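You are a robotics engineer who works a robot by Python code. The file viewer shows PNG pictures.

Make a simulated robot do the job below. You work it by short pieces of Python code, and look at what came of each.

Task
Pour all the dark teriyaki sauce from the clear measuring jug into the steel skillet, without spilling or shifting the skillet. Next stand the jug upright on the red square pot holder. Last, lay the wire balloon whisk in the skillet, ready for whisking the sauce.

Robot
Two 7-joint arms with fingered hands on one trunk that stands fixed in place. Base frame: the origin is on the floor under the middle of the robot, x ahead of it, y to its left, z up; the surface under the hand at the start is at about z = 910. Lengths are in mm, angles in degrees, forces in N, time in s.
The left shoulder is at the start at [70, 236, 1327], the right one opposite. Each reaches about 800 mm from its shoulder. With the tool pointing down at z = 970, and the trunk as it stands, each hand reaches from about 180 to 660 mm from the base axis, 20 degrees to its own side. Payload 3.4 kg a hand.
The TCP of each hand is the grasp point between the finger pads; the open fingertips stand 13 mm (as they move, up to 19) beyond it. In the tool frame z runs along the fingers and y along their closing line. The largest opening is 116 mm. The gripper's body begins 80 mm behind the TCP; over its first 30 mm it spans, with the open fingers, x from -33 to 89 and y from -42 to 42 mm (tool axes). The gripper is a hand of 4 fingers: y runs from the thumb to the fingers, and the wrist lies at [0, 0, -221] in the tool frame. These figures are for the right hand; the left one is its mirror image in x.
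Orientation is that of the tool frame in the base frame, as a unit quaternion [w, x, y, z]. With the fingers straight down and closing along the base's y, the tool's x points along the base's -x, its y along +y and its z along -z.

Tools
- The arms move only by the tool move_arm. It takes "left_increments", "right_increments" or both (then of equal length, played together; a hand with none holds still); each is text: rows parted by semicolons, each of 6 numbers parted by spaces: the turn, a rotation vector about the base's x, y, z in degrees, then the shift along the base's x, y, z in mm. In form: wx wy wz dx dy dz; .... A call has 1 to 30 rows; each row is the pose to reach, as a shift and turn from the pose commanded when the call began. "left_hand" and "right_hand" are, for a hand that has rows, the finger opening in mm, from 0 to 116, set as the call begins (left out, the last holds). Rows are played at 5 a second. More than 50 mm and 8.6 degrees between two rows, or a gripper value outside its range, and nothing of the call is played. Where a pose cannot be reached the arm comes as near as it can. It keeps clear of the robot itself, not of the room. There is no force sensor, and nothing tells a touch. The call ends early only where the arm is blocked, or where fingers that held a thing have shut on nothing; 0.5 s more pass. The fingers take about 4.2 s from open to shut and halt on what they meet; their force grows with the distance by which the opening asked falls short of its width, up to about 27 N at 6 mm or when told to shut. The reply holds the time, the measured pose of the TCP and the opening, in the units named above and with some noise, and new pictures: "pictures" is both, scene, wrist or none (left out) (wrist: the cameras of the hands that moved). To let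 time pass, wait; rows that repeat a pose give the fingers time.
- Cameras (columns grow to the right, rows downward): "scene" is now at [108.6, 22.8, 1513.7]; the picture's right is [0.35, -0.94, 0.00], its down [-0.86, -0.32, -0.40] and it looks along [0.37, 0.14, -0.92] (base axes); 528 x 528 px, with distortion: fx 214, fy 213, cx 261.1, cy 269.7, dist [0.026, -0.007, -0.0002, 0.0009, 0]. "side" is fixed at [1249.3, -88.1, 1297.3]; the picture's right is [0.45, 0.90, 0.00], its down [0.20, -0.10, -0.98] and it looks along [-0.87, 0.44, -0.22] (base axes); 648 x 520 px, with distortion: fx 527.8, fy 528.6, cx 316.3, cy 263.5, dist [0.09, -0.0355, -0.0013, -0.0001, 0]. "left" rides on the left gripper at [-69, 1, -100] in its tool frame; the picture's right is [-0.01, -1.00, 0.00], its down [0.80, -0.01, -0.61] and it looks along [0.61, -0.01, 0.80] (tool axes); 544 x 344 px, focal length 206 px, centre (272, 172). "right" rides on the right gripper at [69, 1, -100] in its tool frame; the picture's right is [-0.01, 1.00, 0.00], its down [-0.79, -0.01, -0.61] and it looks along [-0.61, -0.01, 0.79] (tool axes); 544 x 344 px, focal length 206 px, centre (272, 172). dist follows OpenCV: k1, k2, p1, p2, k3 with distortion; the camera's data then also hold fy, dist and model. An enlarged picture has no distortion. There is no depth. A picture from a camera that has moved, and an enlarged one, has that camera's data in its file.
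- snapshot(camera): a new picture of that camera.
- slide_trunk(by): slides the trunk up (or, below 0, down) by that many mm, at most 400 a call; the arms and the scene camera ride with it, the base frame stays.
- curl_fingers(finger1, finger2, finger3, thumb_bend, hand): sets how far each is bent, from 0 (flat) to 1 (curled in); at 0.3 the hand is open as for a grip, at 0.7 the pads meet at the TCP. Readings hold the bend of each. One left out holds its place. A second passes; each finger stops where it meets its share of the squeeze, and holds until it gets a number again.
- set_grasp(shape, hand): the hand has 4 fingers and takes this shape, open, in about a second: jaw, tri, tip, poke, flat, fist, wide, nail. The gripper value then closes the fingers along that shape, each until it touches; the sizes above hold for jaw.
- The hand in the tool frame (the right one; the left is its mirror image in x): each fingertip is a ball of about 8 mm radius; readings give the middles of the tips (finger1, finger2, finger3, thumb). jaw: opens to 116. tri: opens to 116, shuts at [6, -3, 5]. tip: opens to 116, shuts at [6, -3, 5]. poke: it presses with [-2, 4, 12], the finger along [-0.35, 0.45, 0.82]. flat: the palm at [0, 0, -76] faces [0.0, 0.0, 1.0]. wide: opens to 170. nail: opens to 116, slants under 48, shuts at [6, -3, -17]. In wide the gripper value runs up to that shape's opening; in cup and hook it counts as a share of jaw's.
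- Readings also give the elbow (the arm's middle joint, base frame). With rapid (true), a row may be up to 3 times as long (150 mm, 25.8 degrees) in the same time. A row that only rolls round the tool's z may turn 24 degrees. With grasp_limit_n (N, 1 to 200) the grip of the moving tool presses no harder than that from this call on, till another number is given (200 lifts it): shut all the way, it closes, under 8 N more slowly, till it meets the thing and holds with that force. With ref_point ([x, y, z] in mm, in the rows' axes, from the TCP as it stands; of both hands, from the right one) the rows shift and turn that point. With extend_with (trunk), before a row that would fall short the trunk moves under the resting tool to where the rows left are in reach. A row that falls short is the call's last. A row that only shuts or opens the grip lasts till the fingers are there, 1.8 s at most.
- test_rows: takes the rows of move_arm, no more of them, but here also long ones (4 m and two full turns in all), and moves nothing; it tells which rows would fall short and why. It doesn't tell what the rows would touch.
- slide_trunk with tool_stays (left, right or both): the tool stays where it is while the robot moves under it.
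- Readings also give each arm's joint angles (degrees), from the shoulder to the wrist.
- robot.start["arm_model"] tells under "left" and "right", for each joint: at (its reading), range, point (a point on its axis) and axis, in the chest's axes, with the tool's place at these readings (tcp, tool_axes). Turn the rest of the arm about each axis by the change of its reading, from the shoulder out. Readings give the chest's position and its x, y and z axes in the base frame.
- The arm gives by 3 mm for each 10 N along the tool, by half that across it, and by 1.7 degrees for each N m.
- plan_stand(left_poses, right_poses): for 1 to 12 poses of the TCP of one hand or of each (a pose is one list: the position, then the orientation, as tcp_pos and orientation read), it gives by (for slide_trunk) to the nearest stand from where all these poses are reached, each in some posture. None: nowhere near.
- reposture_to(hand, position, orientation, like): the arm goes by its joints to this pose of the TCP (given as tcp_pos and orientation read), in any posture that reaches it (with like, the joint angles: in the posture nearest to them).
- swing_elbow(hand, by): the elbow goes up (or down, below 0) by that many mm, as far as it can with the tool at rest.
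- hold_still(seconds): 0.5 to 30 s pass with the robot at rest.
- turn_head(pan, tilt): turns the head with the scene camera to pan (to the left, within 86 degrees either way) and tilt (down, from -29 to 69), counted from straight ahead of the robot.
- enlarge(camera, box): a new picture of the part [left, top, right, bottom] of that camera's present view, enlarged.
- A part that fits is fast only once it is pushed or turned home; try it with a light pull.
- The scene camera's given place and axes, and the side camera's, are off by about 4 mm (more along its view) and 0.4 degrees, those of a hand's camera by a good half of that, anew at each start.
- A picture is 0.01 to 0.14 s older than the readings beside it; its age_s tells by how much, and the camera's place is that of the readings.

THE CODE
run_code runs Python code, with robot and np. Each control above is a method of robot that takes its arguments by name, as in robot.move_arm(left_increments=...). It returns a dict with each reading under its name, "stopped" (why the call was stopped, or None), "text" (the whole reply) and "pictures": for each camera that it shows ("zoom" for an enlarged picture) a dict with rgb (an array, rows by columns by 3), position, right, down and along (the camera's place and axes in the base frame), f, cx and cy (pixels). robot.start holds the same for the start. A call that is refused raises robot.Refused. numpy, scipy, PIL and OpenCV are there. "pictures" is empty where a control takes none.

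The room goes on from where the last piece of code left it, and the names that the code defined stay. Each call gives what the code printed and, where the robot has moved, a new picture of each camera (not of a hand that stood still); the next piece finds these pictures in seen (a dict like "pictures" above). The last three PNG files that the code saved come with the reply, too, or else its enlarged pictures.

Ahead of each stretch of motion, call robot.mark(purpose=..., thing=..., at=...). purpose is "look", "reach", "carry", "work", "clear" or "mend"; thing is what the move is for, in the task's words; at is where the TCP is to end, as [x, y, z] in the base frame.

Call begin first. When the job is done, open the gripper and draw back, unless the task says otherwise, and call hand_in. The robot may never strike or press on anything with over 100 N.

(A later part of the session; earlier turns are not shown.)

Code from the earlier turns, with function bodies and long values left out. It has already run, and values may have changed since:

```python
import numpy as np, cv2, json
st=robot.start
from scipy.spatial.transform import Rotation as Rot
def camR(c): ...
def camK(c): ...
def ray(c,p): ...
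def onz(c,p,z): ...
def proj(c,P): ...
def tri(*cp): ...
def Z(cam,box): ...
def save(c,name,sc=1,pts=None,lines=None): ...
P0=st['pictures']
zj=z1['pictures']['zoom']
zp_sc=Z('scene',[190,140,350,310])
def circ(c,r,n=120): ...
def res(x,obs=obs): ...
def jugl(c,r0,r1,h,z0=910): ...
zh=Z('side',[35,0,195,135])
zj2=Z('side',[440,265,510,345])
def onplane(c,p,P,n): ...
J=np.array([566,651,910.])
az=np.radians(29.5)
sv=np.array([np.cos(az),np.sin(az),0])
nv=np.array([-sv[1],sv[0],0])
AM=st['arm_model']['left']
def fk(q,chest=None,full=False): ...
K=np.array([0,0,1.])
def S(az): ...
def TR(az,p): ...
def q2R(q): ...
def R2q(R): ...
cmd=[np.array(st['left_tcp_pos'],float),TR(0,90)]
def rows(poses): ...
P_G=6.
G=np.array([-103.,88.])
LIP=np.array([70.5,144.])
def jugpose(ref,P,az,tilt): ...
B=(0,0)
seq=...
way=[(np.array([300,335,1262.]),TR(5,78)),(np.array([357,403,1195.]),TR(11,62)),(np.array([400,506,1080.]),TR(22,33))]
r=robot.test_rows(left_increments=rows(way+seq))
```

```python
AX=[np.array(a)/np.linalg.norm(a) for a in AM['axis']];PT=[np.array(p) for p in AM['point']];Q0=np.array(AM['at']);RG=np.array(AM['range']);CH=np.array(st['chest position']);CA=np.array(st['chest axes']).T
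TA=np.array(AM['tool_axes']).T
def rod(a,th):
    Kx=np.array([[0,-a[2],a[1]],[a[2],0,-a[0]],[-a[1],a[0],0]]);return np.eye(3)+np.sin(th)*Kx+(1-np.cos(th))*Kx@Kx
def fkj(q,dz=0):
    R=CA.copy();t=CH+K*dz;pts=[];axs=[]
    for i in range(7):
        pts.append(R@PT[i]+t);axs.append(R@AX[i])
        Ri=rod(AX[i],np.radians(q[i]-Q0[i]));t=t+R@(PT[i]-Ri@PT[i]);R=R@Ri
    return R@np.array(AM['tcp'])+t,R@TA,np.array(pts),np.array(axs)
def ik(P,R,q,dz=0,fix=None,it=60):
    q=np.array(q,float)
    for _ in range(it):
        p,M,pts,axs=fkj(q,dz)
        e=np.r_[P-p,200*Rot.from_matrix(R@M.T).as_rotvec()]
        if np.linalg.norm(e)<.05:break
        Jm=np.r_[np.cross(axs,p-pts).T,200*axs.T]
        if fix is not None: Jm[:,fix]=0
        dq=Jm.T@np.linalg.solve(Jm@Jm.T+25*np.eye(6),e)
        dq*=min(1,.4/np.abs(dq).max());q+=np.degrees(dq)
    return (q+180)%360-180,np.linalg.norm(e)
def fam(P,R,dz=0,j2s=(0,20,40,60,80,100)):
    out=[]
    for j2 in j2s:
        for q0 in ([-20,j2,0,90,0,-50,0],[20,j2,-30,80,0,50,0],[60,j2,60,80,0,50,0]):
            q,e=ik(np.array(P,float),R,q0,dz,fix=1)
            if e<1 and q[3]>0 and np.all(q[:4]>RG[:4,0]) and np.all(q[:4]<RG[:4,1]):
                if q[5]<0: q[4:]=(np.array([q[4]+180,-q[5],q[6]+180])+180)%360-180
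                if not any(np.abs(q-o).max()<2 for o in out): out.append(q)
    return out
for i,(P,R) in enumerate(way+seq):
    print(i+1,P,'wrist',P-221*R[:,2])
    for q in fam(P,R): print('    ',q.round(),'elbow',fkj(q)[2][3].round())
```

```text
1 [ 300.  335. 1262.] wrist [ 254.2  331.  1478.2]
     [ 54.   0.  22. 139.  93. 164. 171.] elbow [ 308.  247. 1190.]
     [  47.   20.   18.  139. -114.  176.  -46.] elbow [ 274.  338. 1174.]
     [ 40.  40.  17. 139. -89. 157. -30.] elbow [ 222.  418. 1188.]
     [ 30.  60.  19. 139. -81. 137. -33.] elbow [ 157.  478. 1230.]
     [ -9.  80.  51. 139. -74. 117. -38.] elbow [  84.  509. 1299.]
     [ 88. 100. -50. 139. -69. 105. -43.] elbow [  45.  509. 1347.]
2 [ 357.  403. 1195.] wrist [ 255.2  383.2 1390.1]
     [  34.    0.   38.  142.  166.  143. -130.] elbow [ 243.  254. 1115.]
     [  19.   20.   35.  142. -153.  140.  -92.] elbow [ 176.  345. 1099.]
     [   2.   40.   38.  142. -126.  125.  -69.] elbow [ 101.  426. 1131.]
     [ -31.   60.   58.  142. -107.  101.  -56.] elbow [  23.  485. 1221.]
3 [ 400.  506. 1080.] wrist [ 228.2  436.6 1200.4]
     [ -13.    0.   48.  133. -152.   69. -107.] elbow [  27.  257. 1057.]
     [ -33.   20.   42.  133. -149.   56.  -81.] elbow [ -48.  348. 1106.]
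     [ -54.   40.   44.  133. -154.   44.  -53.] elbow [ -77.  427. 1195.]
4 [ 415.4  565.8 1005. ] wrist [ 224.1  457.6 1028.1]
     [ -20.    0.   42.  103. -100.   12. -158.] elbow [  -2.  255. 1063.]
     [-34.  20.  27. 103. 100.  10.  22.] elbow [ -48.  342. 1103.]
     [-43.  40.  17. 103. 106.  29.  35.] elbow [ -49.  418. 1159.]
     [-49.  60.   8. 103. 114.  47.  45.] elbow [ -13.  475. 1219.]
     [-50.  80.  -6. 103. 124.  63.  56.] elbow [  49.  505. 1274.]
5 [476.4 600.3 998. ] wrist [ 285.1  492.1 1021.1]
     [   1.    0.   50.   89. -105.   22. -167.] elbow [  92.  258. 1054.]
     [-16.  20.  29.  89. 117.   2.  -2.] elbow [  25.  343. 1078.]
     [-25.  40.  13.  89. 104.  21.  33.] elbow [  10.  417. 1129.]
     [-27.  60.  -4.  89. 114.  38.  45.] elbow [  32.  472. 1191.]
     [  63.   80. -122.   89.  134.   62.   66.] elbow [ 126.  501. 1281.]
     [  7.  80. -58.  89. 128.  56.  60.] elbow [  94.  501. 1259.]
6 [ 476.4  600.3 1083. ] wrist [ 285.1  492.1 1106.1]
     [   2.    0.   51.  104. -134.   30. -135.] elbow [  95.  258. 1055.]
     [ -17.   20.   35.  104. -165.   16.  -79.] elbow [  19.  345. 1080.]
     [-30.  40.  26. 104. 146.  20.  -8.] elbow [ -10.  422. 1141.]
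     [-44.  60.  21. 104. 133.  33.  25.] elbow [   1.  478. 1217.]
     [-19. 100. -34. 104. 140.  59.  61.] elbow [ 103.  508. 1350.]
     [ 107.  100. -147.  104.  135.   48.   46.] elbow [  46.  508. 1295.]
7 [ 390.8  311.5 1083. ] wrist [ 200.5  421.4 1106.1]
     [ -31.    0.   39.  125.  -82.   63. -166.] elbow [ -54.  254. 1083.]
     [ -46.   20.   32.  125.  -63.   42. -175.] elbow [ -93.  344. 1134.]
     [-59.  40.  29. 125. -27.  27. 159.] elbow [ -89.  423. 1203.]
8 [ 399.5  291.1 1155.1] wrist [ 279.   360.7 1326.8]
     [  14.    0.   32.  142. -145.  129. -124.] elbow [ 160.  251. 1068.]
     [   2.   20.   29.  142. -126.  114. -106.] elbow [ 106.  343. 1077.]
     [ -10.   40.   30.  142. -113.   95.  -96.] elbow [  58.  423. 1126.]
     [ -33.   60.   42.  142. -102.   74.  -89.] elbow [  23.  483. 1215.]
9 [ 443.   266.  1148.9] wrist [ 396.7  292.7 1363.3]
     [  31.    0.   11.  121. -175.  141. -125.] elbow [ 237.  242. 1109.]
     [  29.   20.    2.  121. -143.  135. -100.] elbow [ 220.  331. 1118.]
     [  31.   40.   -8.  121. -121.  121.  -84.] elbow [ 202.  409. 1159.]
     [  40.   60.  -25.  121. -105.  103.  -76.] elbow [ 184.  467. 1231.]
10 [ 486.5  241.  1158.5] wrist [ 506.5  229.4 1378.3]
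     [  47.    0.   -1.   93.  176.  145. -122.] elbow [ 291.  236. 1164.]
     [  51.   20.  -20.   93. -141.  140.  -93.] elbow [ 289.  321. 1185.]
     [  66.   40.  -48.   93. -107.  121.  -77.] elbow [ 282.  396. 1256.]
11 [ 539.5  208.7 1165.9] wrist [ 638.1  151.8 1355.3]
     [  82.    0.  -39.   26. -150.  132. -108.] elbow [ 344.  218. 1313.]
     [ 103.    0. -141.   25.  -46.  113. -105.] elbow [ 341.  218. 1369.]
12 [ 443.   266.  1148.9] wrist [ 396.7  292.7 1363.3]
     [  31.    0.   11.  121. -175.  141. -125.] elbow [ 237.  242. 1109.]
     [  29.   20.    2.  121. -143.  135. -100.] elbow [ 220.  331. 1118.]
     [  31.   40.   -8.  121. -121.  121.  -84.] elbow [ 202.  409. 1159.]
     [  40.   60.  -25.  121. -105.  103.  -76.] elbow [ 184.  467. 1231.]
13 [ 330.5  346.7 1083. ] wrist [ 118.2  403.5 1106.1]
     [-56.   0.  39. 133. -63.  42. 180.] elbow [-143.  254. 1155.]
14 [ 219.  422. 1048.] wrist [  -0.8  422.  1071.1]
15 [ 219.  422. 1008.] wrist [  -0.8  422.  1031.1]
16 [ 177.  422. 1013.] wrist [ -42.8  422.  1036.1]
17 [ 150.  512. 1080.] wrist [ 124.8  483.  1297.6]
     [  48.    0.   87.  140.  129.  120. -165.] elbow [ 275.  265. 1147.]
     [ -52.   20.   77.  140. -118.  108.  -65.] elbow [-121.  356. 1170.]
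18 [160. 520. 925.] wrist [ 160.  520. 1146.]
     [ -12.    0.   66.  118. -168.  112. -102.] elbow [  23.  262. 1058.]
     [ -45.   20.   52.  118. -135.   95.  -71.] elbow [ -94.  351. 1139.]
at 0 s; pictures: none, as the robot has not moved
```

```python
sd=P0['side']
print('panel',tri((sd,(66,168)),(P0['left'],(540,210))))
for x0 in (100,140):
  for p in [(30,102),(150,105),(150,180),(40,181),(165,205),(20,208),(172,100)]: print(x0,p,onplane(sd,p,[x0,0,0],[1,0,0]))
SH=fkj(Q0)[2][1]
def swfam(P,R,dz=0,step=10):
    # all solutions by swivel about shoulder-wrist line
    P=np.array(P,float);W=P-221.4*R[:,2];sh=SH+K*dz;D=np.linalg.norm(W-sh)
    if D>D4[0] or D<D4[-1]: return []
    q4=np.interp(-D,-D4,Q4S)
    _,_,pts,axs=fkj([0,0,0,q4,0,0,0],dz);w0=(pts[5]-sh)/D;w=(W-sh)/D
    e0=pts[3]-sh;e0-=w0*(e0@w0);e0/=np.linalg.norm(e0)
    a=np.array([0,1.,0]);a-=w*(a@w);a/=np.linalg.norm(a);b=np.cross(w,a)
    out=[]
    for sw in range(-180,180,step):
        e=a*np.cos(np.radians(sw))+b*np.sin(np.radians(sw))
        Rs=np.c_[w,e,np.cross(w,e)]@np.c_[w0,e0,np.cross(w0,e0)].T
        y,x,z=Rot.from_matrix(Rs).as_euler('YXZ',degrees=True)
        q=np.array([y*SG[0],x*SG[1],z*SG[2],q4,0,0,0])
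        if np.any(q[:4]<RG[:4,0]) or np.any(q[:4]>RG[:4,1]): continue
        _,M,pt,ax=fkj(q,dz)
        F=np.c_[np.cross(ax[5],ax[4]),ax[5],ax[4]]
        e5=Rot.from_matrix(F.T@R@M.T@F).as_euler('ZYZ',degrees=True)
        q[4:]=e5[0],e5[1],e5[2]*np.sign(ax[6]@ax[4])
        out.append((sw,q,pt[3]))
    return out
Q4S=np.linspace(20,144,125);D4=np.array([np.linalg.norm(fkj([0,0,0,a,0,0,0])[2][5]-SH) for a in Q4S]);print(D4[[0,5,10,20,-1]])
ax0=fkj([0]*7)[3];print(ax0.round(2));SG=[np.sign(ax0[0][1]),np.sign(ax0[1][0]),np.sign(ax0[2][2])]
def show(P,R,dz,step=15):
    print('TCP',np.round(P),'wrist',np.round(P-221*R[:,2]),'dz',dz)
    for sw,q,e in swfam(P,R,dz,step):
        if q[5]<118: print('    ',sw,q.round(),e.round(), round(np.linalg.norm(fkj(q,dz)[0]-P)))
for dz in (0,100):
    show(*jugpose(B,J,29.5,0),dz)
    for az in (-45,-30,0,20,30,45,60,75):
        print('place az',az,end=' ');show(*jugpose(B,[322,422,920],az,0),dz)
```

```text
] [-119.  138. 1153.] 0
     -90 [-50.  -7. -16. 124.  74.  69.  13.] [-121.  197. 1134.] 0
     -75 [-46.   6. -22. 124.  83.  81.  11.] [-108.  256. 1119.] 0
     -60 [-40.  19. -29. 124.  91.  93.  10.] [ -80.  311. 1110.] 0
     -45 [-32.  30. -38. 124. 100. 106.  11.] [ -40.  359. 1107.] 0
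place az 75 TCP [ 295.  323. 1008.] wrist [ 238.  110. 1031.] dz 0
     -105 [-36. -22. -12. 114.  68.  75.   9.] [ -56.  127. 1109.] 0
     -90 [-33. -10. -18. 114.  78.  87.   5.] [ -53.  181. 1088.] 0
     -75 [-28.   2. -25. 114.  87.  98.   4.] [ -36.  236. 1074.] 0
     -60 [-22.  14. -33. 114.  96. 110.   4.] [  -7.  287. 1069.] 0
TCP [476. 600. 998.] wrist [ 285.  492. 1021.] dz 100
     -180 [  28.   -3.   90.   61. -103.   47.  147.] [ 198.  250. 1185.] 0
     -165 [ 20.  -2.  77.  61. -90.  40. 148.] [ 169.  253. 1172.] 0
     -150 [ 12.   0.  64.  61. -76.  33. 147.] [ 141.  264. 1163.] 0
     -135 [  6.   5.  52.  61. -58.  26. 141.] [ 114.  281. 1160.] 0
     -120 [ -0.  10.  40.  61. -33.  21. 128.] [  91.  303. 1162.] 0
     -105 [ -5.  17.  28.  61.  -1.  19. 108.] [  74.  329. 1169.] 0
     -90 [-8. 24. 17. 61. 32. 21. 87.] [  63.  356. 1180.] 0
     -75 [-10.  32.   5.  61.  57.  26.  74.] [  60.  384. 1196.] 0
     -60 [-9. 40. -8. 61. 75. 33. 68.] [  64.  409. 1214.] 0
     -45 [ -6.  48. -23.  61.  90.  40.  67.] [  75.  431. 1234.] 0
     -30 [  0.  55. -41.  61. 102.  47.  68.] [  93.  448. 1254.] 0
     -15 [ 12.  59. -64.  61. 113.  54.  71.] [ 116.  459. 1273.] 0
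     0 [ 28.  61. -90.  61. 124.  60.  75.] [ 143.  462. 1289.] 0
     15 [  44.   59. -116.   61.  135.   66.   80.] [ 172.  459. 1302.] 0
     30 [  55.   55. -139.   61.  146.   70.   86.] [ 200.  448. 1311.] 0
     120 [  56.   10.  140.   61. -147.   71.  129.] [ 277.  303. 1260.] 0
     135 [  50.    5.  128.   61. -136.   66.  135.] [ 266.  281. 1240.] 0
     150 [  43.    0.  116.   61. -125.   60.  140.] [ 248.  264. 1220.] 0
     165 [  36.   -2.  103.   61. -114.   54.  144.] [ 225.  253. 1201.] 0
place az -45 TCP [ 249.  495. 1008.] wrist [  94.  650. 1031.] dz 100
     -150 [ -5.  33.  66.  28. -94. 116. 141.] [  62.  408. 1213.] 0
     -135 [ -9.  35.  53.  28. -80. 112. 140.] [  53.  412. 1217.] 0
     -120 [-13.  38.  41.  28. -66. 109. 139.] [  47.  418. 1223.] 0
     -105 [-15.  41.  28.  28. -52. 106. 137.] [  42.  425. 1230.] 0
     -90 [-17.  44.  15.  28. -38. 104. 135.] [  40.  432. 1237.] 0
     -75 [-18.  48.   1.  28. -24. 102. 132.] [  41.  440. 1245.] 0
     -60 [-17.  52. -14.  28. -10. 101. 129.] [  45.  447. 1252.] 0
     -45 [-15.  55. -31.  28.   4. 101. 125.] [  51.  453. 1259.] 0
     -30 [-10.  58. -49.  28.  18. 102. 122.] [  59.  457. 1264.] 0
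     -15 [ -4.  60. -69.  28.  32. 103. 119.] [  69.  460. 1268.] 0
     0 [  3.  61. -90.  28.  46. 105. 116.] [  79.  461. 1269.] 0
     15 [  11.   60. -111.   28.   60.  108.  114.] [  90.  460. 1269.] 0
     30 [  17.   58. -131.   28.   74.  111.  112.] [ 100.  457. 1267.] 0
place az -30 TCP [ 233.  474. 1008.] wrist [  42.  583. 1031.] dz 100
     -180 [  -4.    9.   90.   60. -104.  117.  154.] [  51.  309. 1163.] 0
     -165 [-12.  10.  79.  60. -90. 110. 155.] [  21.  312. 1168.] 0
     -150 [-20.  12.  67.  60. -77. 103. 154.] [  -8.  321. 1178.] 0
     -135 [-27.  16.  56.  60. -65.  96. 151.] [ -31.  335. 1192.] 0
     -120 [-33.  21.  46.  60. -52.  90. 148.] [ -49.  354. 1210.] 0
     -105 [-39.  27.  35.  60. -38.  85. 143.] [ -60.  376. 1229.] 0
     -90 [-43.  34.  25.  60. -24.  81. 136.] [ -63.  399. 1250.] 0
     -75 [-47.  41.  14.  60. -10.  79. 129.] [ -57.  422. 1270.] 0
     -60 [-48.  49.   2.  60.   5.  79. 122.] [ -44.  444. 1288.] 0
     -45 [-47.  57. -11.  60.  19.  80. 115.] [ -24.  463. 1303.] 0
     -30 [-42.  65. -29.  60.  34.  83. 109.] [   2.  477. 1314.] 0
     -15 [-28.  70. -54.  60.  47.  88. 103.] [  31.  486. 1320.] 0
     0 [ -4.  73. -90.  60.  60.  94.  99.] [  62.  489. 1320.] 0
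     15 [  20.   70. -126.   60.   73.  100.   96.] [  93.  486. 1315.] 0
place az 0 TCP [ 219.  422. 1008.] wrist [  -1.  422. 1031.] dz 100
     -165 [-22. -22.  75.  92. -75.  81. 156.] [ -23.  158. 1181.] 0
     -150 [-33. -18.  61.  92. -63.  72. 152.] [ -66.  174. 1197.] 0
     -135 [-43. -12.  49.  92. -50.  63. 146.] [-102.  201. 1216.] 0
     -120 [-51.  -4.  38.  92. -35.  56. 138.] [-128.  236. 1237.] 0
     -105 [-57.   6.  28.  92. -17.  52. 126.] [-143.  277. 1259.] 0
     -90 [-61.  16.  19.  92.   2.  51. 113.] [-146.  321. 1280.] 0
     -75 [-65.  27.  10.  92.  21.  53. 101.] [-136.  365. 1298.] 0
     -60 [-66.  38.   1.  92.  38.  58.  90.] [-114.  406. 1314.] 0
     -45 [-65.  49. -10.  92.  53.  65.  82.] [ -82.  441. 1324.] 0
     -30 [-59.  60. -24.  92.  66.  74.  76.] [ -42.  467. 1330.] 0
     -15 [-43.  69. -48.  92.  78.  84.  73.] [   3.  484. 1329.] 0
     0 [-10.  73. -90.  92.  89.  94.  72.] [  51.  490. 1324.] 0
     15 [  23.   69. -132.   92.  100.  104.   72.] [  98.  484. 1313.] 0
     150 [  13.  -18.  119.   92. -109.  112.  155.] [ 117.  174. 1164.] 0
     165 [  2. -22. 105.  92. -97. 102. 158.] [  72.  158. 1164.] 0
place az 20 TCP [ 225.  387. 1008.] wrist [  19.  312. 1031.] dz 100
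     -120 [-55. -17.  27. 102. -16.  40. 114.] [-133.  169. 1254.] 0
     -105 [-60.  -6.  17. 102.   7.  40.  97.] [-152.  218. 1266.] 0
     -90 [-62.   6.   9. 102.  30.  43.  81.] [-158.  270. 1277.] 0
     -75 [-63.  18.   0. 102.  48.  50.  69.] [-149.  322. 1286.] 0
     -60 [-62.  30.  -9. 102.  62.  59.  61.] [-128.  371. 1292.] 0
     -45 [-59.  42. -20. 102.  74.  70.  57.] [ -94.  413. 1296.] 0
     -30 [-50.  53. -35. 102.  85.  81.  55.] [ -51.  445. 1296.] 0
     -15 [-34.  62. -58. 102.  95.  92.  55.] [  -1.  465. 1293.] 0
     0 [ -7.  65. -90. 102. 105. 103.  57.] [  52.  472. 1288.] 0
     15 [  19.   62. -122.  102.  117.  113.   61.] [ 104.  465. 1280.] 0
place az 30 TCP [ 233.  370. 1008.] wrist [  42.  261. 1031.] dz 100
     -120 [-55. -22.  21. 105.  -1.  37.  95.] [-124.  142. 1257.] 0
     -105 [-58. -10.  11. 105.  24.  39.  77.] [-145.  193. 1262.] 0
     -90 [-60.   2.   3. 105.  44.  45.  63.] [-152.  247. 1266.] 0
     -75 [-60.  14.  -6. 105.  60.  54.  54.] [-145.  301. 1268.] 0
     -60 [-57.  27. -15. 105.  72.  65.  49.] [-124.  352. 1270.] 0
     -45 [-52.  38. -26. 105.  83.  76.  46.] [ -90.  395. 1270.] 0
     -30 [-43.  49. -41. 105.  93.  87.  46.] [ -47.  429. 1269.] 0
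     -15 [-27.  56. -62. 105. 103.  98.  48.] [   4.  450. 1267.] 0
     0 [ -4.  59. -90. 105. 114. 109.  51.] [  58.  457. 1264.] 0
place az 45 TCP [ 249.  349. 1008.] wrist [  94.  194. 1031.] dz 100
     -105 [-53. -16.   3. 104.  45.  46.  51.] [-122.  163. 1245.] 0
     -90 [-52.  -3.  -5. 104.  60.  55.  42.] [-129.  217. 1238.] 0
     -75 [-50.   9. -14. 104.  73.  66.  37.] [-121.  271. 1233.] 0
     -60 [-46.  20. -23. 104.  84.  77.  35.] [-100.  321. 1229.] 0
     -45 [-40.  31. -35. 104.  94.  88.  34.] [ -67.  364. 1226.] 0
     -30 [-29.  41. -49. 104. 104.  99.  36.] [ -23.  398. 1225.] 0
     -15 [-15.  47. -68. 104. 114. 110.  40.] [  28.  418. 1226.] 0
place az 60 TCP [ 270.  333. 1008.] wrist [ 161.  142. 1031.] dz 100
     -105 [-42. -20.  -2.  99.  58.  60.  34.] [ -81.  143. 1217.] 0
     -90 [-41.  -8. -10.  99.  71.  70.  29.] [ -85.  194. 1204.] 0
     -75 [-38.   4. -19.  99.  82.  80.  27.] [ -76.  244. 1194.] 0
     -60 [-33.  15. -29.  99.  92.  91.  26.] [ -54.  292. 1188.] 0
     -45 [-25.  24. -41.  99. 103. 102.  27.] [ -21.  332. 1186.] 0
     -30 [-15.  32. -55.  99. 114. 112.  31.] [  22.  363. 1189.] 0
place az 75 TCP [ 295.  323. 1008.] wrist [ 238.  110. 1031.] dz 100
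     -105 [-27. -22.  -3.  90.  67.  76.  26.] [ -21.  133. 1190.] 0
     -90 [-26. -11. -12.  90.  78.  86.  23.] [ -22.  178. 1175.] 0
     -75 [-23.  -0. -22.  90.  90.  96.  22.] [ -11.  224. 1165.] 0
     -60 [-17.  10. -33.  90. 101. 106.  23.] [  11.  266. 1161.] 0
     -45 [-10.  18. -44.  90. 113. 116.  26.] [  42.  303. 1162.] 0
at 0 s; pictures: none, as the robot has not moved
```

```python
import time
def T(poses,dz=0):
    r=robot.test_rows(left_increments=rows([(np.array(P)-K*dz,R) for P,R in poses]));return r['text'].split('\n')[0][:230]
def full(dz,h=130,azp=-30,azl=55):
    way=[(np.array([300,335,1262.+dz]),TR(5,78)),(np.array([357,403,1195.+dz*.8]),TR(11,62)),(np.array([400,506,1080.+dz*.3]),TR(22,33))]
    return way+[jugpose(B,J-60*S(29.5)+7*K,29.5,0),jugpose(B,J,29.5,0),jugpose(B,J+50*K,29.5,0),jugpose(B,[575,580,910+h],18,0),jugpose(B,[560,420,910+h],-5,3),
     jugpose(LIP,[580,250,1130],azp*.8,22),
     jugpose(LIP,[560,210,1072],azp,45),jugpose(LIP,[545,210,1005],azp,70),jugpose(LIP,[535,213,985],azp,90),jugpose(LIP,[520,220,985],azp,110),
     jugpose(LIP,[540,210,1015],azp,70),jugpose(LIP,[550,290,1090],0,42),jugpose(B,[450,380,1010],30,12),jugpose(B,[340,415,965],azl-3,0),jugpose(B,[322,422,920],azl,0),jugpose(B,np.array([322,422,925])-35*S(azl),azl,0)]
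t0=time.time()
for dz in (0,50,80,100):
    for h in (70,100,130,160):
        print(dz,h,T(full(dz,h),dz))
print(time.time()-t0)
print('panel',tri((sd,(66,168)),(P0['left'],(540,210))))
for p in [(30,102),(150,105),(150,180),(40,181),(165,205),(20,208),(172,100)]: print(p,onplane(sd,p,[140,0,0],[1,0,0]))
```

```text
0 70 left hand would fall short: row 13, 14, 15, 16, 17, 18, 19 (row 13: joint 1, 2 at its end (1 is at the shoulder); short by 26.0 mm and 11.0 degrees; another posture of the arm reaches the last pose; with extend_with the robot look
0 100 left hand would fall short: row 13, 14, 15, 16, 17, 18, 19 (row 13: joint 1, 2 at its end (1 is at the shoulder); short by 26.0 mm and 11.0 degrees; another posture of the arm reaches the last pose; with extend_with the robot look
0 130 left hand would fall short: row 13, 14, 15, 16, 17, 18, 19 (row 13: joint 1, 2 at its end (1 is at the shoulder); short by 26.0 mm and 11.0 degrees; another posture of the arm reaches the last pose; with extend_with the robot look
0 160 left hand would fall short: row 13, 14, 15, 16, 17, 18, 19 (row 13: joint 1, 2 at its end (1 is at the shoulder); short by 26.0 mm and 11.0 degrees; another posture of the arm reaches the last pose; with extend_with the robot look
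50 70 left hand would fall short: row 13, 14, 15, 16, 17, 18, 19 (row 13: joint 1, 2 at its end (1 is at the shoulder); short by 29.0 mm and 13.0 degrees; another posture of the arm reaches the last pose; with extend_with the robot look
50 100 left hand would fall short: row 13, 14, 15, 16, 17, 18, 19 (row 13: joint 1, 2 at its end (1 is at the shoulder); short by 29.0 mm and 13.0 degrees; another posture of the arm reaches the last pose; with extend_with the robot look
50 130 left hand would fall short: row 13, 14, 15, 16, 17, 18, 19 (row 13: joint 1, 2 at its end (1 is at the shoulder); short by 29.0 mm and 13.0 degrees; another posture of the arm reaches the last pose; with extend_with the robot look
50 160 left hand would fall short: row 13, 14, 15, 16, 17, 18, 19 (row 13: joint 1, 2 at its end (1 is at the shoulder); short by 30.0 mm and 13.0 degrees; another posture of the arm reaches the last pose; with extend_with the robot look
80 70 left hand would fall short: row 13, 14, 15, 16, 17, 18, 19 (row 13: joint 1, 2 at its end (1 is at the shoulder); short by 33.0 mm and 15.0 degrees; another posture of the arm reaches the last pose; with extend_with the robot look
80 100 left hand would fall short: row 13, 14, 15, 16, 17, 18, 19 (row 13: joint 1, 2 at its end (1 is at the shoulder); short by 33.0 mm and 15.0 degrees; another posture of the arm reaches the last pose; with extend_with the robot look
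80 130 left hand would fall short: row 13, 14, 15, 16, 17, 18, 19 (row 13: joint 1, 2 at its end (1 is at the shoulder); short by 33.0 mm and 15.0 degrees; another posture of the arm reaches the last pose; with extend_with the robot look
80 160 left hand would fall short: row 13, 14, 15, 16, 17, 18, 19 (row 13: joint 1, 2 at its end (1 is at the shoulder); short by 34.0 mm and 14.0 degrees; another posture of the arm reaches the last pose; with extend_with the robot look
100 70 left hand would fall short: row 13, 14, 15, 16, 17, 18, 19 (row 13: joint 1, 2 at its end (1 is at the shoulder); short by 36.0 mm and 15.0 degrees; another posture of the arm reaches the last pose; with extend_with the robot look
100 100 left hand would fall short: row 13, 14, 15, 16, 17, 18, 19 (row 13: joint 1, 2 at its end (1 is at the shoulder); short by 36.0 mm and 15.0 degrees; another posture of the arm reaches the last pose; with extend_with the robot look
100 130 left hand would fall short: row 13, 14, 15, 16, 17, 18, 19 (row 13: joint 1, 2 at its end (1 is at the shoulder); short by 36.0 mm and 15.0 degrees; another posture of the arm reaches the last pose; with extend_with the robot look
100 160 left hand would fall short: row 13, 14, 15, 16, 17, 18, 19 (row 13: joint 1, 2 at its end (1 is at the shoulder); short by 37.0 mm and 15.0 degrees; another posture of the arm reaches the last pose; with extend_with the robot look
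23.060959577560425
panel (array([ 120. ,  -51.3, 1250.8]), [0.3, 0.3])
(30, 102) [ 140.   -95.5 1364.4]
(150, 105) [ 140.   105.2 1368.9]
(150, 180) [ 140.    94.2 1226.7]
(40, 181) [ 140.   -95.9 1228.5]
(165, 205) [ 140.   119.7 1176. ]
(20, 208) [ 140.  -132.1 1181.2]
(172, 100) [ 140.   147.5 1380. ]
at 0 s; pictures: scene, side
```

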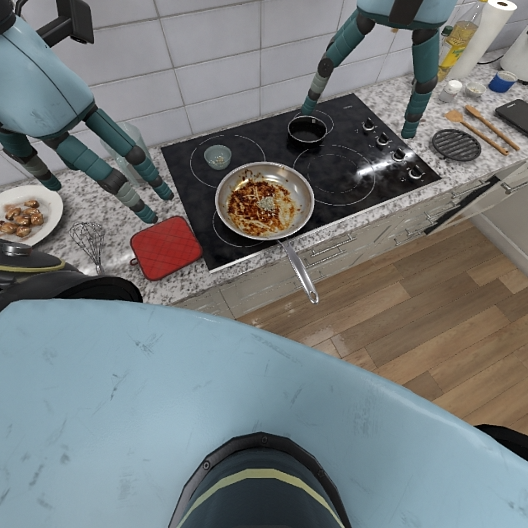

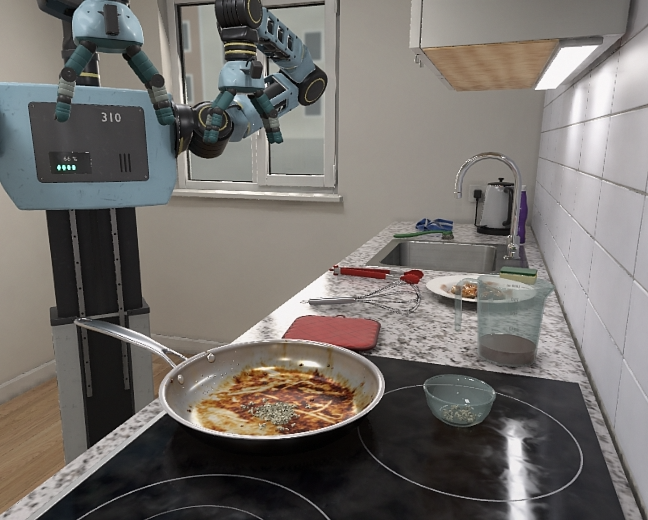

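```python
C=np.array([579,178,0.])
def full(dz,h=130,azp=-60,azl=55):
    way=[(np.array([300,335,1262.+dz]),TR(5,78)),(np.array([357,403,1195.+dz*.8]),TR(11,62)),(np.array([400,506,1080.+dz*.3]),TR(22,33))]
    s=S(azp);L=lambda b,z,t:jugpose(LIP,C+[-10,0,0]-b*s+z*K,azp,t)
    return way+[jugpose(B,J-60*S(29.5)+7*K,29.5,0),jugpose(B,J,29.5,0),jugpose(B,J+50*K,29.5,0),jugpose(B,[600,570,910+h],10,0),jugpose(B,[600,400,910+h],-25,3),
     L(-10,1130,22),L(5,1072,45),L(25,1005,70),L(35,985,90),L(45,985,112),
     L(30,1015,70),jugpose(LIP,[600,280,1090],azp/2+10,42),jugpose(B,[480,390,1010],25,12),jugpose(B,[350,415,965],azl-5,0),jugpose(B,[322,422,920],azl,0),jugpose(B,np.array([322,422,925])-35*S(azl),azl,0)]
for dz in (0,50,100):
    for azp in (-45,-60,-75):
        for h in (100,150):
            print(dz,azp,h,T(full(dz,h,azp),dz)[:150])
```

```text
0 -45 100 left hand would fall short: row 9, 10, 11, 12, 13, 14, 15, 16, 17, 18, 19 (row 9: joint 1, 5 at its end (1 is at the shoulder); short by 141.0 mm and 
0 -45 150 left hand would fall short: row 13, 14, 16, 17, 18, 19 (row 13: joint 1, 2 at its end (1 is at the shoulder); short by 43.0 mm and 16.0 degrees; anoth
0 -60 100 left hand would fall short: row 9, 10, 11, 12, 13, 14, 15, 16, 17, 18, 19 (row 9: joint 1, 5 at its end (1 is at the shoulder); short by 111.0 mm and 
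0 -60 150 left hand would fall short: row 16, 17, 18, 19 (row 16: joint 4 at its end (1 is at the shoulder); short by 48.0 mm and 41.0 degrees; another posture 
0 -75 100 left hand would fall short: row 9, 10, 11, 12, 13, 14, 15, 16, 17, 18, 19 (row 9: joint 1, 5 at its end (1 is at the shoulder); short by 94.0 mm and 5
0 -75 150 left hand would fall short: row 16, 17, 18, 19 (row 16: joint 4 at its end (1 is at the shoulder); short by 42.0 mm and 38.0 degrees; another posture 
50 -45 100 left hand would fall short: row 11, 12, 13, 14, 15, 16, 17, 18, 19 (row 11: joint 2, 5 at its end (1 is at the shoulder); short by 21.0 mm and 18.0 de
50 -45 150 left hand would fall short: row 9, 10, 11, 12, 13, 14, 15, 16, 17, 18, 19 (row 9: joint 1, 5 at its end (1 is at the shoulder); short by 132.0 mm and 
50 -60 100 left hand would fall short: row 11, 12, 13, 14, 15, 16, 17, 18, 19 (row 11: joint 2, 5 at its end (1 is at the shoulder); short by 21.0 mm and 18.0 de
50 -60 150 left hand would fall short: row 9, 10, 11, 12, 13, 14, 15, 16, 17, 18, 19 (row 9: joint 1, 5 at its end (1 is at the shoulder); short by 98.0 mm and 3
50 -75 100 left hand would fall short: row 9, 10, 11, 12, 13, 14, 15, 16 (row 9: joint 5 at its end (1 is at the shoulder); short by 75.0 mm and 40.0 degrees; an
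50 -75 150 left hand would fall short: row 9, 10, 11, 12, 13, 14, 15, 16, 17, 18, 19 (row 9: joint 1, 5 at its end (1 is at the shoulder); short by 82.0 mm and 4
100 -45 100 left hand would fall short: row 11, 12, 13, 14, 15, 16, 17, 18, 19 (row 11: joint 2, 5 at its end (1 is at the shoulder); short by 17.0 mm and 14.0 de
100 -45 150 left hand would fall short: row 11, 12, 13, 14, 15, 16, 17, 18, 19 (row 11: joint 2, 5 at its end (1 is at the shoulder); short by 17.0 mm and 14.0 de
100 -60 100 left hand would fall short: row 9, 10, 11, 12, 13, 14, 15, 16 (row 9: joint 5 at its end (1 is at the shoulder); short by 58.0 mm and 19.0 degrees; an
100 -60 150 left hand would fall short: row 9, 10, 11, 12, 13, 14, 15, 16, 17, 18, 19 (row 9: joint 5 at its end (1 is at the shoulder); short by 64.0 mm and 24.0
100 -75 100 left hand would fall short: row 9, 10, 11, 12, 13, 14, 15, 16 (row 9: joint 3, 5 at its end (1 is at the shoulder); short by 6.0 mm and 3.0 degrees; a
100 -75 150 left hand would fall short: row 9, 10, 11, 12, 13, 14, 15, 16 (row 9: joint 5 at its end (1 is at the shoulder); short by 68.0 mm and 39.0 degrees; an
at 0 s; pictures: scene, side
```

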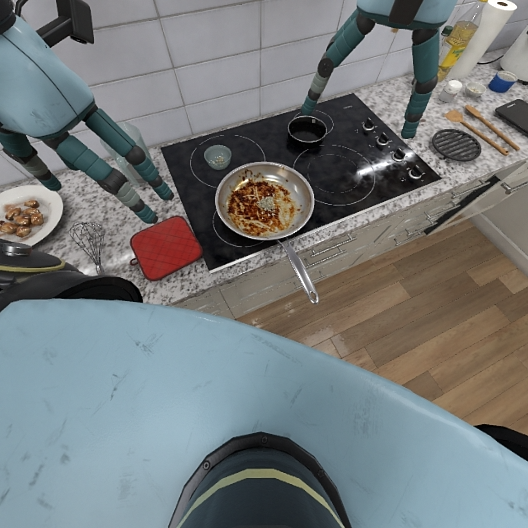

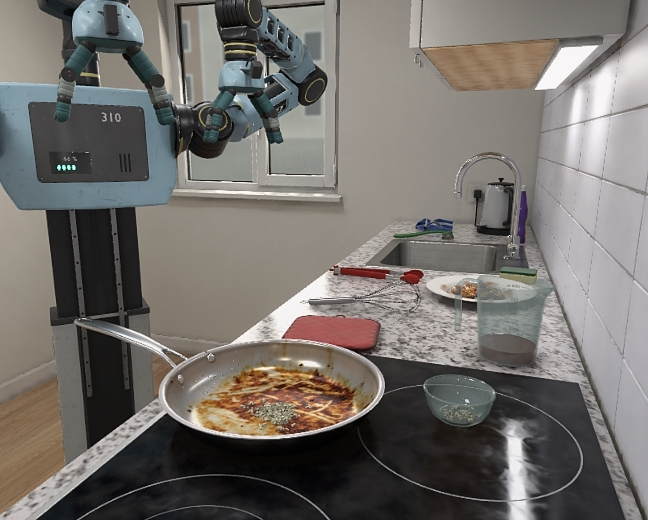

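```python
def dense(poses,P0_=None,mm=15,dg=3):
    out=[];idx=[];a=P0_ if P0_ is not None else (cmd[0],cmd[1])
    for b in poses:
        rv=Rot.from_matrix(b[1]@a[1].T).as_rotvec()
        n=int(max(1,np.ceil(np.linalg.norm(b[0]-a[0])/mm),np.ceil(np.degrees(np.linalg.norm(rv))/dg)))
        for k in range(1,n+1): out.append((a[0]+(b[0]-a[0])*k/n,Rot.from_rotvec(rv*k/n).as_matrix()@a[1]))
        idx.append(len(out)-1);a=b
    return out,idx
def ikl(P,R,q,dz=0,it=25):
    q=np.array(q,float)
    for _ in range(it):
        p,M,pts,axs=fkj(q,dz)
        e=np.r_[P-p,200*Rot.from_matrix(R@M.T).as_rotvec()]
        if np.linalg.norm(e)<.2:break
        Jm=np.r_[np.cross(axs,p-pts).T,200*axs.T]
        for k in range(4):
            dq=np.degrees(Jm.T@np.linalg.solve(Jm@Jm.T+100*np.eye(6),e))
            bad=((q<=RG[:,0]+2.01)&(dq<0))|((q>=RG[:,1]-2.01)&(dq>0))
            if not bad.any():break
            Jm[:,bad]=0
        dq*=min(1,10/np.abs(dq).max());q=np.clip(q+dq,RG[:,0]+2,RG[:,1]-2)
    return q,np.linalg.norm(e)
def emu(poses,dz,q=None,start=None,pr=True):
    q=np.array(st['left_joint angles'] if q is None else q,float)
    D,idx=dense(poses,start if start is not None else (cmd[0]+K*dz,cmd[1]));Q=[];E=[]
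    for P,R in D:
        q,e=ikl(P,R,q,dz);Q.append(q);E.append(e)
    if pr:
        for n,i in enumerate(idx): print(n+1,Q[i].round(),round(E[i]),'elb',fkj(Q[i],dz)[2][3].round(),'wr',fkj(Q[i],dz)[2][5].round())
    return np.array(Q),np.array(E)
emu(full(0,150,-60),0);print();emu(full(50,100,-60),50);print()
def roll(p,a): return (p[0],p[1]@Rot.from_euler('z',a,degrees=True).as_matrix())
def flipped(F,sg,tot=180): return [roll(p,sg*tot*min(1,(i+1)/3.5)) for i,p in enumerate(F)]
for sg in (1,-1):
    print(sg,T(flipped(full(80,100,-60),sg),80))
    emu(flipped(full(80,100,-60),sg),80)
```

```text
1 [ 59. 110. -26. 139. -65.  95. -47.] 0 elb [  15.  498. 1391.] wr [ 254.  331. 1479.]
2 [ 61. 123. -53. 142. -88.  63. -51.] 0 elb [ -34.  479. 1405.] wr [ 255.  383. 1390.]
3 [ 108.  128. -129.  133. -162.   38.  -31.] 0 elb [ -69.  465. 1263.] wr [ 228.  436. 1201.]
4 [ 135.  145. -145.  106. -162.    6.  -57.] 56 elb [ -65.  407. 1159.] wr [ 211.  516. 1088.]
5 [ 144.  145. -145.  103. -162.   12.  -60.] 74 elb [ -38.  407. 1141.] wr [ 239.  526. 1100.]
6 [ 147.  145. -145.  104. -162.   13.  -62.] 44 elb [ -26.  407. 1134.] wr [ 256.  522. 1116.]
7 [ 148.  138. -144.  109. -123.   13.  -96.] 0 elb [ -11.  432. 1152.] wr [ 282.  514. 1171.]
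8 [  78.  101. -105.  102. -150.  -29.  -41.] 0 elb [  42.  510. 1326.] wr [ 313.  534. 1188.]
9 [ -21.  116.  -14.  100. -162.  -48.  -27.] 0 elb [ 138.  484. 1425.] wr [ 385.  496. 1247.]
10 [ -22.  142.  -15.  103. -162.  -44.  -14.] 0 elb [ 177.  409. 1513.] wr [ 416.  443. 1327.]
11 [ -26.  145.  -11.  107. -162.  -34.  -13.] 78 elb [ 193.  398. 1513.] wr [ 420.  410. 1311.]
12 [ -27.  145.   -6.  111. -162.  -23.  -13.] 153 elb [ 197.  396. 1512.] wr [ 416.  372. 1301.]
13 [ -30.  145.    1.  118. -162.   -5.  -17.] 238 elb [ 206.  393. 1508.] wr [ 403.  323. 1286.]
14 [ -25.  145.  -12.  106. -162.  -36.  -13.] 79 elb [ 188.  398. 1516.] wr [ 419.  417. 1319.]
15 [   3.  143.  -28.  134. -161.   -5.   11.] 0 elb [  84.  412. 1538.] wr [ 304.  388. 1329.]
16 [ 127.  145. -145.  142. -162.   32.  -51.] 78 elb [ -88.  407. 1181.] wr [ 215.  378. 1192.]
17 [ 114.  145. -145.  142. -162.   36.  -38.] 196 elb [-116.  407. 1219.] wr [ 182.  378. 1164.]
18 [ 110.  145. -145.  142. -162.   42.  -31.] 207 elb [-123.  407. 1231.] wr [ 171.  378. 1157.]
19 [ 103.  145. -145.  142. -162.   31.  -32.] 225 elb [-134.  407. 1256.] wr [ 149.  378. 1146.]

1 [ 59. 110. -26. 139. -65.  95. -47.] 0 elb [  15.  498. 1441.] wr [ 254.  331. 1529.]
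2 [ 61. 122. -55. 142. -90.  62. -50.] 1 elb [ -32.  480. 1453.] wr [ 256.  384. 1431.]
3 [ 125.  138. -142.  129. -162.   38.  -46.] 0 elb [ -75.  432. 1250.] wr [ 228.  436. 1216.]
4 [ 132.  145. -145.  105. -162.    6.  -56.] 84 elb [ -73.  407. 1216.] wr [ 197.  518. 1129.]
5 [ 141.  145. -145.  102. -162.   12.  -59.] 107 elb [ -48.  407. 1196.] wr [ 225.  529. 1138.]
6 [ 144.  145. -145.  103. -162.   12.  -60.] 74 elb [ -38.  407. 1191.] wr [ 239.  526. 1150.]
7 [ 128.  123. -145.  103. -162.   -1.  -43.] 51 elb [ -23.  474. 1276.] wr [ 261.  535. 1183.]
8 [  97.   87. -144.   89. -124.  -43.  -66.] 0 elb [ 104.  508. 1359.] wr [ 313.  534. 1138.]
9 [ -36.  112.   -4.   96. -162.  -46.  -33.] 0 elb [ 152.  490. 1443.] wr [ 385.  496. 1247.]
10 [ -30.  138.  -12.  103. -162.  -38.  -19.] 0 elb [ 194.  424. 1536.] wr [ 416.  444. 1327.]
11 [ -34.  145.   -8.  107. -162.  -28.  -14.] 65 elb [ 216.  397. 1547.] wr [ 422.  399. 1322.]
12 [ -34.  145.   -4.  112. -162.  -15.  -15.] 141 elb [ 219.  395. 1546.] wr [ 413.  360. 1313.]
13 [ -64.  145.   57.   89.  -77.   85. -105.] 78 elb [ 290.  373. 1468.] wr [ 519.  185. 1394.]
14 [ -60.  116.   52.  100.  -71.   66. -122.] 0 elb [ 200.  472. 1433.] wr [ 471.  347. 1374.]
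15 [ -55.   70.   50.  133. -109.   51.  -81.] 0 elb [  22.  501. 1322.] wr [ 304.  388. 1329.]
16 [ -38.  -21.   20.  142. -162.   28. -110.] 23 elb [ -67.  147. 1156.] wr [ 199.  294. 1180.]
17 [ -57.  -21.   -5.  125. -122.  -43. -154.] 0 elb [-128.  137. 1214.] wr [ 142.  167. 1076.]
18 [ -53.  -21.   -3.  114. -124.  -51. -148.] 0 elb [-116.  139. 1200.] wr [ 137.  157. 1031.]
19 [ -57.  -21.   -9.  115. -127.  -56. -146.] 0 elb [-129.  134. 1217.] wr [ 116.  129. 1036.]

1 left hand would fall short: row 3, 4, 5, 6, 7, 8, 9, 16, 17, 18, 19 (row 3: joint 4 at its end (1 is at the shoulder); short by 162.0 mm and 47.0 degrees; another posture of the arm reaches the last pose; with extend_with the robo
1 [ 61. 108. -27. 139. -65.  96. -98.] 0 elb [  18.  500. 1465.] wr [ 254.  331. 1559.]
2 [  68.  120.  -62.  142.  -93.   65. -153.] 2 elb [ -30.  486. 1462.] wr [ 257.  385. 1455.]
3 [  92.  116. -122.  125. -162.   32. -170.] 29 elb [ -26.  493. 1390.] wr [ 245.  454. 1256.]
4 [ 103.   89. -144.   99. -162.   36. -170.] 146 elb [  96.  509. 1390.] wr [ 328.  490. 1193.]
5 [  65.   79. -105.   82. -162.   29. -170.] 135 elb [ 137.  500. 1368.] wr [ 370.  517. 1172.]
6 [ 108.   85. -145.   92. -162.   32. -170.] 124 elb [ 114.  507. 1398.] wr [ 359.  511. 1216.]
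7 [ 112.   86. -145.   90. -162.   12. -170.] 130 elb [ 110.  508. 1399.] wr [ 367.  526. 1235.]
8 [ 105.   76. -145.   74. -162.  -38. -170.] 144 elb [ 156.  497. 1406.] wr [ 395.  565. 1230.]
9 [  93.   48. -145.   43. -162.  -83. -170.] 147 elb [ 266.  428. 1395.] wr [ 515.  535. 1255.]
10 [  77.   31. -145.    4. -162. -103. -170.] 134 elb [ 301.  363. 1331.] wr [ 555.  524. 1280.]
11 [  75.   27. -145.    4. -162. -100. -170.] 167 elb [ 306.  347. 1322.] wr [ 568.  491. 1260.]
12 [  76.   23. -145.    4. -162.  -98. -170.] 215 elb [ 315.  326. 1322.] wr [ 588.  447. 1260.]
13 [  78.   15. -145.    4. -162. -100. -155.] 276 elb [ 327.  293. 1330.] wr [ 615.  379. 1275.]
14 [  76.   28. -145.    4. -162. -101. -170.] 169 elb [ 306.  350. 1326.] wr [ 567.  497. 1269.]
15 [  75.   38. -145.    4. -162.  -99. -166.] 199 elb [ 282.  392. 1328.] wr [ 513.  584. 1274.]
16 [  41.   45.  -85.    4. -162.  -84. -170.] 302 elb [ 211.  410. 1248.] wr [ 347.  632. 1089.]
17 [  -2.   31.  -21.    4. -162.  -96. -170.] 371 elb [  87.  368. 1167.] wr [ 71. 527. 907.]
18 [  -7.   25.  -14.    4. -162.  -93. -170.] 363 elb [  68.  348. 1156.] wr [ 28. 480. 885.]
19 [ -11.   18.   -3.    4. -162. -101. -170.] 374 elb [  47.  317. 1146.] wr [-17. 409. 862.]
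-1 left hand would fall short: row 4, 5, 6, 7, 8, 9, 10, 13, 14, 16, 17, 18, 19 (row 4: joint 1, 2 at its end (1 is at the shoulder); short by 38.0 mm and 103.0 degrees; another posture of the arm reaches the last pose; with extend_w
1 [ 50. 119. -20. 139. -60.  87.   0.] 0 elb [  -7.  481. 1508.] wr [ 254.  331. 1559.]
2 [ 48. 127. -48. 142. -87.  53.  53.] 2 elb [ -29.  466. 1521.] wr [ 257.  385. 1455.]
3 [ 127.  140. -145.  126. -162.   36.  105.] 3 elb [ -75.  424. 1268.] wr [ 227.  440. 1228.]
4 [ 131.  145. -145.  105. -162.    7.  125.] 104 elb [ -77.  407. 1249.] wr [ 190.  519. 1155.]
5 [ 139.  145. -145.  101. -162.   12.  122.] 128 elb [ -52.  407. 1230.] wr [ 218.  531. 1163.]
6 [ 142.  145. -145.  102. -162.   12.  121.] 93 elb [ -44.  407. 1224.] wr [ 231.  528. 1173.]
7 [ 124.  120. -145.  101. -162.   -2.  140.] 68 elb [ -19.  481. 1319.] wr [ 259.  541. 1208.]
8 [  90.   80. -145.   83. -115.  -50.  109.] 0 elb [ 135.  502. 1384.] wr [ 313.  534. 1138.]
9 [ 102.   75. -145.   84. -162.  -51.  141.] 35 elb [ 162.  495. 1404.] wr [ 390.  505. 1202.]
10 [ 104.   73. -145.   90. -162.  -35.  139.] 105 elb [ 169.  493. 1408.] wr [ 397.  467. 1207.]
11 [ 123.   59. -140.   99.  -67.   55.   56.] 0 elb [ 215.  460. 1474.] wr [ 474.  343. 1364.]
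12 [ 118.   34. -138.   84.  -64.   69.   65.] 0 elb [ 290.  372. 1500.] wr [ 535.  237. 1379.]
13 [ 104.    4. -138.   48.  -60.   93.   61.] 0 elb [ 341.  237. 1453.] wr [ 605.  116. 1362.]
14 [ 125.   60. -140.   99.  -67.   57.   55.] 0 elb [ 209.  463. 1477.] wr [ 471.  347. 1374.]
15 [ 132.  113. -142.  132. -114.   50.   98.] 0 elb [  19.  496. 1332.] wr [ 304.  388. 1329.]
16 [ 119.  143. -145.  142. -162.   31.  132.] 90 elb [-102.  413. 1287.] wr [ 199.  377. 1256.]
17 [ 107.  145. -145.  142. -162.   36.  145.] 196 elb [-128.  407. 1322.] wr [ 162.  378. 1232.]
18 [ 104.  145. -145.  142. -162.   41.  152.] 214 elb [-133.  407. 1333.] wr [ 152.  378. 1227.]
19 [  99.  145. -145.  142. -162.   34.  152.] 227 elb [-139.  407. 1352.] wr [ 135.  378. 1220.]
at 0 s; pictures: scene, side
```

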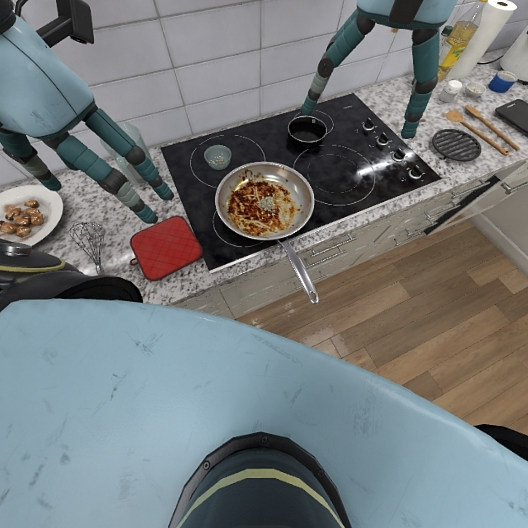

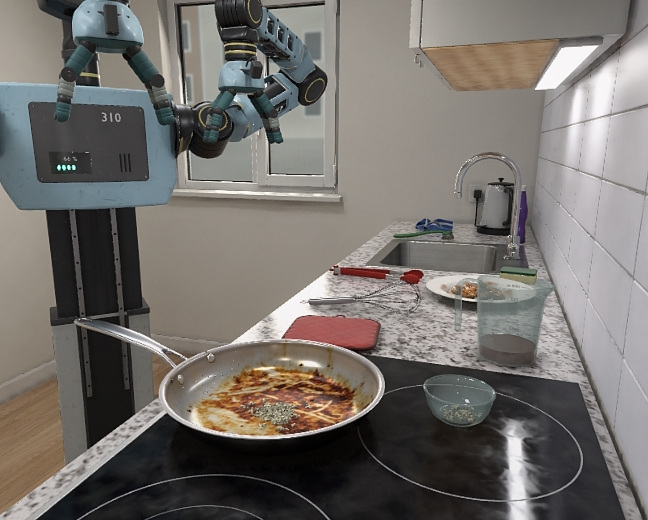

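```python
NN=np.array([1,1,0])/2**.5
for p in [(455,10),(560,290),(640,500)]: q=onz(zj,p,910);print('wall',q,q@NN)
for p in [(548,90),(603,38)]: q=onplane(sd,p,NN*990,NN);print('cab',q)
qc=onplane(sd,(548,90),NN*990,NN)
for p in [(455,90),(410,48)]: q=onz(sd,p,qc[2]);print('cabfront',q,q@NN)
FL=Rot.from_euler('z',180,degrees=True).as_matrix()
P_G=10.;G=np.array([-102.,104.])
def jugpose(ref,P,az,tilt):
    t=np.radians(tilt);s=S(az);d=s*np.cos(t)-K*np.sin(t);u=s*np.sin(t)+K*np.cos(t)
    return np.array(P,float)+d*(G[0]-ref[0])+u*(G[1]-ref[1]),TR(az,tilt+P_G)@FL
pre=jugpose(B,J-75*S(29.5)+45*K,29.5,0)
show(*pre,100)
qs=np.array(st['left_joint angles'])
for sw,q,e in swfam(*pre,100,15):
    if sw in(-120,-90):
        print('to',q)
        for f in np.linspace(0,1,11):
            p,M,pts,_=fkj(qs+(q-qs)*f,100);print('   ',p.round(),M[:,2].round(1),'cam',(p+M@[-95,0,-110]).round(),'elb',pts[3].round())
def rest(h=85,azp=-60,azl=50):
    s=S(azp);L=lambda b,z,t:jugpose(LIP,C+[-10,0,0]-b*s+z*K,azp,t)
    return [jugpose(B,J,29.5,0),jugpose(B,J+50*K,29.5,0),jugpose(B,[585,570,910+h],10,0),jugpose(B,[570,400,910+h],-25,3),
     L(0,1125,22),L(10,1072,45),L(25,1005,70),L(35,985,90),L(45,985,110),
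     L(30,1015,70),L(20,1105,35),jugpose(B,[490,340,995],-15,0),jugpose(B,[440,385,985],20,0),jugpose(B,[350,415,960],azl-5,0),jugpose(B,[322,422,920],azl,0),jugpose(B,np.array([322,422,925])-35*S(azl),azl,0)]
qpre=[q for sw,q,e in swfam(*pre,100,15) if sw==-105][0]
emu(rest(),100,qpre,pre);
```

```text
wall [ -96.2 1492.2  910. ] 987.1107566100222
wall [514.7 882.9 910. ] 988.2105768612013
wall [721.6 677.2 910. ] 989.1096711598673
cab [-438.3 1838.4 1510. ]
cab [ 487.8  912.2 1491.3]
cabfront [-558.5 1449.3 1510. ] 629.886635574324
cabfront [ 170.5  690.2 1510. ] 608.5741281698351
TCP [ 412.  564. 1059.] wrist [ 223.  457. 1097.] dz 100
     -180 [  25.  -20.   90.   97. -119.   54.   -8.] [ 181.  168. 1186.] 0
     -165 [  12.  -19.   76.   97. -113.   44.   -1.] [ 134.  173. 1168.] 0
     -150 [   1.  -15.   64.   97. -106.   34.    4.] [  86.  190. 1157.] 0
     -135 [  -9.   -9.   52.   97. -100.   24.    9.] [  43.  217. 1155.] 0
     -120 [-18.  -1.  42.  97. -94.  13.  14.] [   5.  252. 1161.] 0
     -105 [-25.   9.  33.  97. -78.   2.   8.] [ -23.  292. 1175.] 0
     -90 [ -31.   19.   25.   97.   90.    8. -150.] [ -40.  336. 1196.] 0
     -75 [ -36.   30.   18.   97.   98.   19. -147.] [ -45.  379. 1223.] 0
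     -60 [ -39.   41.   11.   97.  104.   30. -142.] [ -37.  420. 1253.] 0
     -45 [ -42.   53.    3.   97.  110.   40. -136.] [ -18.  455. 1285.] 0
     -30 [ -41.   64.   -7.   97.  116.   50. -130.] [  13.  481. 1317.] 0
     -15 [ -31.   76.  -26.   97.  123.   59. -124.] [  51.  498. 1346.] 0
     0 [  25.   83.  -90.   97.  130.   68. -117.] [  96.  504. 1371.] 0
     105 [  75.    9.  147.   97. -161.   89.  -49.] [ 322.  292. 1334.] 0
     120 [  68.   -1.  138.   97. -151.   84.  -39.] [ 315.  252. 1303.] 0
     135 [  59.   -9.  128.   97. -142.   78.  -30.] [ 295.  217. 1271.] 0
     150 [  49.  -15.  116.   97. -134.   71.  -22.] [ 265.  190. 1239.] 0
     165 [  37.  -19.  104.   97. -126.   63.  -14.] [ 226.  173. 1210.] 0
to [-18.   -0.8  42.2  97.2 -94.   13.1  13.6]
    [ 227.  262. 1414.] [ 0.  0. -1.] cam [ 321.  262. 1525.] elb [  32.  480. 1548.]
    [ 279.  231. 1426.] [ 0.1 -0.3 -0.9] cam [ 357.  271. 1542.] elb [  63.  500. 1505.]
    [ 329.  212. 1449.] [ 0.3 -0.5 -0.8] cam [ 391.  295. 1551.] elb [  88.  509. 1455.]
    [ 380.  214. 1475.] [ 0.4 -0.7 -0.6] cam [ 424.  333. 1545.] elb [ 104.  508. 1401.]
    [ 431.  240. 1493.] [ 0.5 -0.8 -0.3] cam [ 452.  382. 1519.] elb [ 111.  496. 1347.]
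    [ 479.  291. 1491.] [ 0.7 -0.7 -0. ] cam [ 472.  434. 1468.] elb [ 108.  474. 1294.]
    [ 516.  359. 1459.] [ 0.8 -0.6  0.1] cam [ 478.  482. 1393.] elb [  97.  442. 1247.]
    [ 535.  433. 1394.] [ 0.9 -0.3  0.2] cam [ 467.  519. 1299.] elb [  79.  402. 1209.]
    [ 527.  500. 1298.] [ 1.  -0.   0.2] cam [ 434.  537. 1194.] elb [  56.  356. 1181.]
    [ 486.  547. 1182.] [1.  0.3 0. ] cam [ 379.  533. 1085.] elb [  30.  305. 1164.]
    [ 412.  564. 1059.] [ 0.9  0.5 -0.2] cam [303. 502. 985.] elb [   5.  252. 1161.]
to [ -31.1   18.8   25.4   97.2   90.4    8.5 -149.7]
    [ 227.  262. 1414.] [ 0.  0. -1.] cam [ 321.  262. 1525.] elb [  32.  480. 1548.]
    [ 223.  195. 1432.] [-0.2 -0.4 -0.9] cam [ 331.  219. 1526.] elb [  62.  498. 1513.]
    [ 225.  154. 1485.] [-0.3 -0.8 -0.6] cam [ 343.  203. 1554.] elb [  84.  507. 1471.]
    [ 248.  153. 1554.] [-0.3 -0.9 -0.1] cam [ 369.  226. 1587.] elb [  98.  510. 1424.]
    [ 296.  197. 1612.] [-0.2 -0.9  0.4] cam [ 410.  286. 1597.] elb [ 101.  505. 1376.]
    [ 362.  277. 1632.] [ 0.  -0.7  0.7] cam [ 453.  368. 1564.] elb [  95.  492. 1330.]
    [ 431.  377. 1596.] [ 0.3 -0.3  0.9] cam [ 483.  451. 1482.] elb [  80.  472. 1287.]
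    [ 481.  473. 1502.] [0.6 0.  0.8] cam [ 485.  514. 1363.] elb [  56.  446. 1250.]
    [ 498.  544. 1364.] [0.8 0.3 0.5] cam [ 453.  545. 1226.] elb [  27.  414. 1222.]
    [ 473.  576. 1207.] [0.9 0.5 0.2] cam [ 389.  540. 1094.] elb [  -6.  377. 1204.]
    [ 412.  564. 1059.] [ 0.9  0.5 -0.2] cam [303. 502. 984.] elb [ -40.  336. 1196.]
1 [  1.   5.  46.  71. -73.  18. -17.] 0 elb [  94.  283. 1158.] wr [ 287.  493. 1053.]
2 [-17.  25.  23.  84. -75.  -6.  16.] 0 elb [  26.  362. 1187.] wr [ 287.  493. 1102.]
3 [-20.  25.  30.  90. -74.  17.  13.] 0 elb [  10.  365. 1192.] wr [ 270.  514. 1138.]
4 [-19.  32.  27.  87. -65.  49.   4.] 0 elb [  21.  393. 1207.] wr [ 287.  532. 1154.]
5 [ -5.  55.   7.  94. -71.  67.  18.] 0 elb [  84.  464. 1274.] wr [ 388.  492. 1270.]
6 [ 14.  65. -12. 101. -88.  73.  43.] 0 elb [ 127.  481. 1317.] wr [ 425.  427. 1347.]
7 [  43.   50.  -36.   96. -113.   97.   59.] 0 elb [ 216.  434. 1304.] wr [ 489.  317. 1371.]
8 [  59.   31.  -51.   78. -125.  113.   63.] 0 elb [ 291.  358. 1318.] wr [ 551.  210. 1376.]
9 [  78.    6.  -79.   38. -120.  113.   59.] 0 elb [ 340.  237. 1377.] wr [ 612.  103. 1353.]
10 [  58.   59.  -57.   96. -101.   88.   62.] 0 elb [ 216.  458. 1355.] wr [ 487.  321. 1381.]
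11 [ 33.  87. -49.  99. -53.  50.  22.] 0 elb [ 106.  508. 1407.] wr [ 399.  473. 1328.]
12 [  57.   93. -125.  114.   86.   54. -110.] 0 elb [  70.  510. 1408.] wr [ 181.  423. 1137.]
13 [  48.   72. -127.  127.  126.   99. -136.] 0 elb [ 136.  490. 1344.] wr [ 139.  275. 1127.]
14 [  -8.   55.  -71.  121.  122.  113. -149.] 0 elb [  54.  446. 1250.] wr [ 124.  189. 1103.]
15 [ -13.   48.  -67.  112.  121.  113. -145.] 0 elb [  36.  421. 1227.] wr [ 116.  177. 1062.]
16 [ -20.   42.  -63.  112.  112.  113. -148.] 0 elb [   7.  401. 1217.] wr [  94.  150. 1068.]
at 0 s; pictures: none, as the robot has not moved
```

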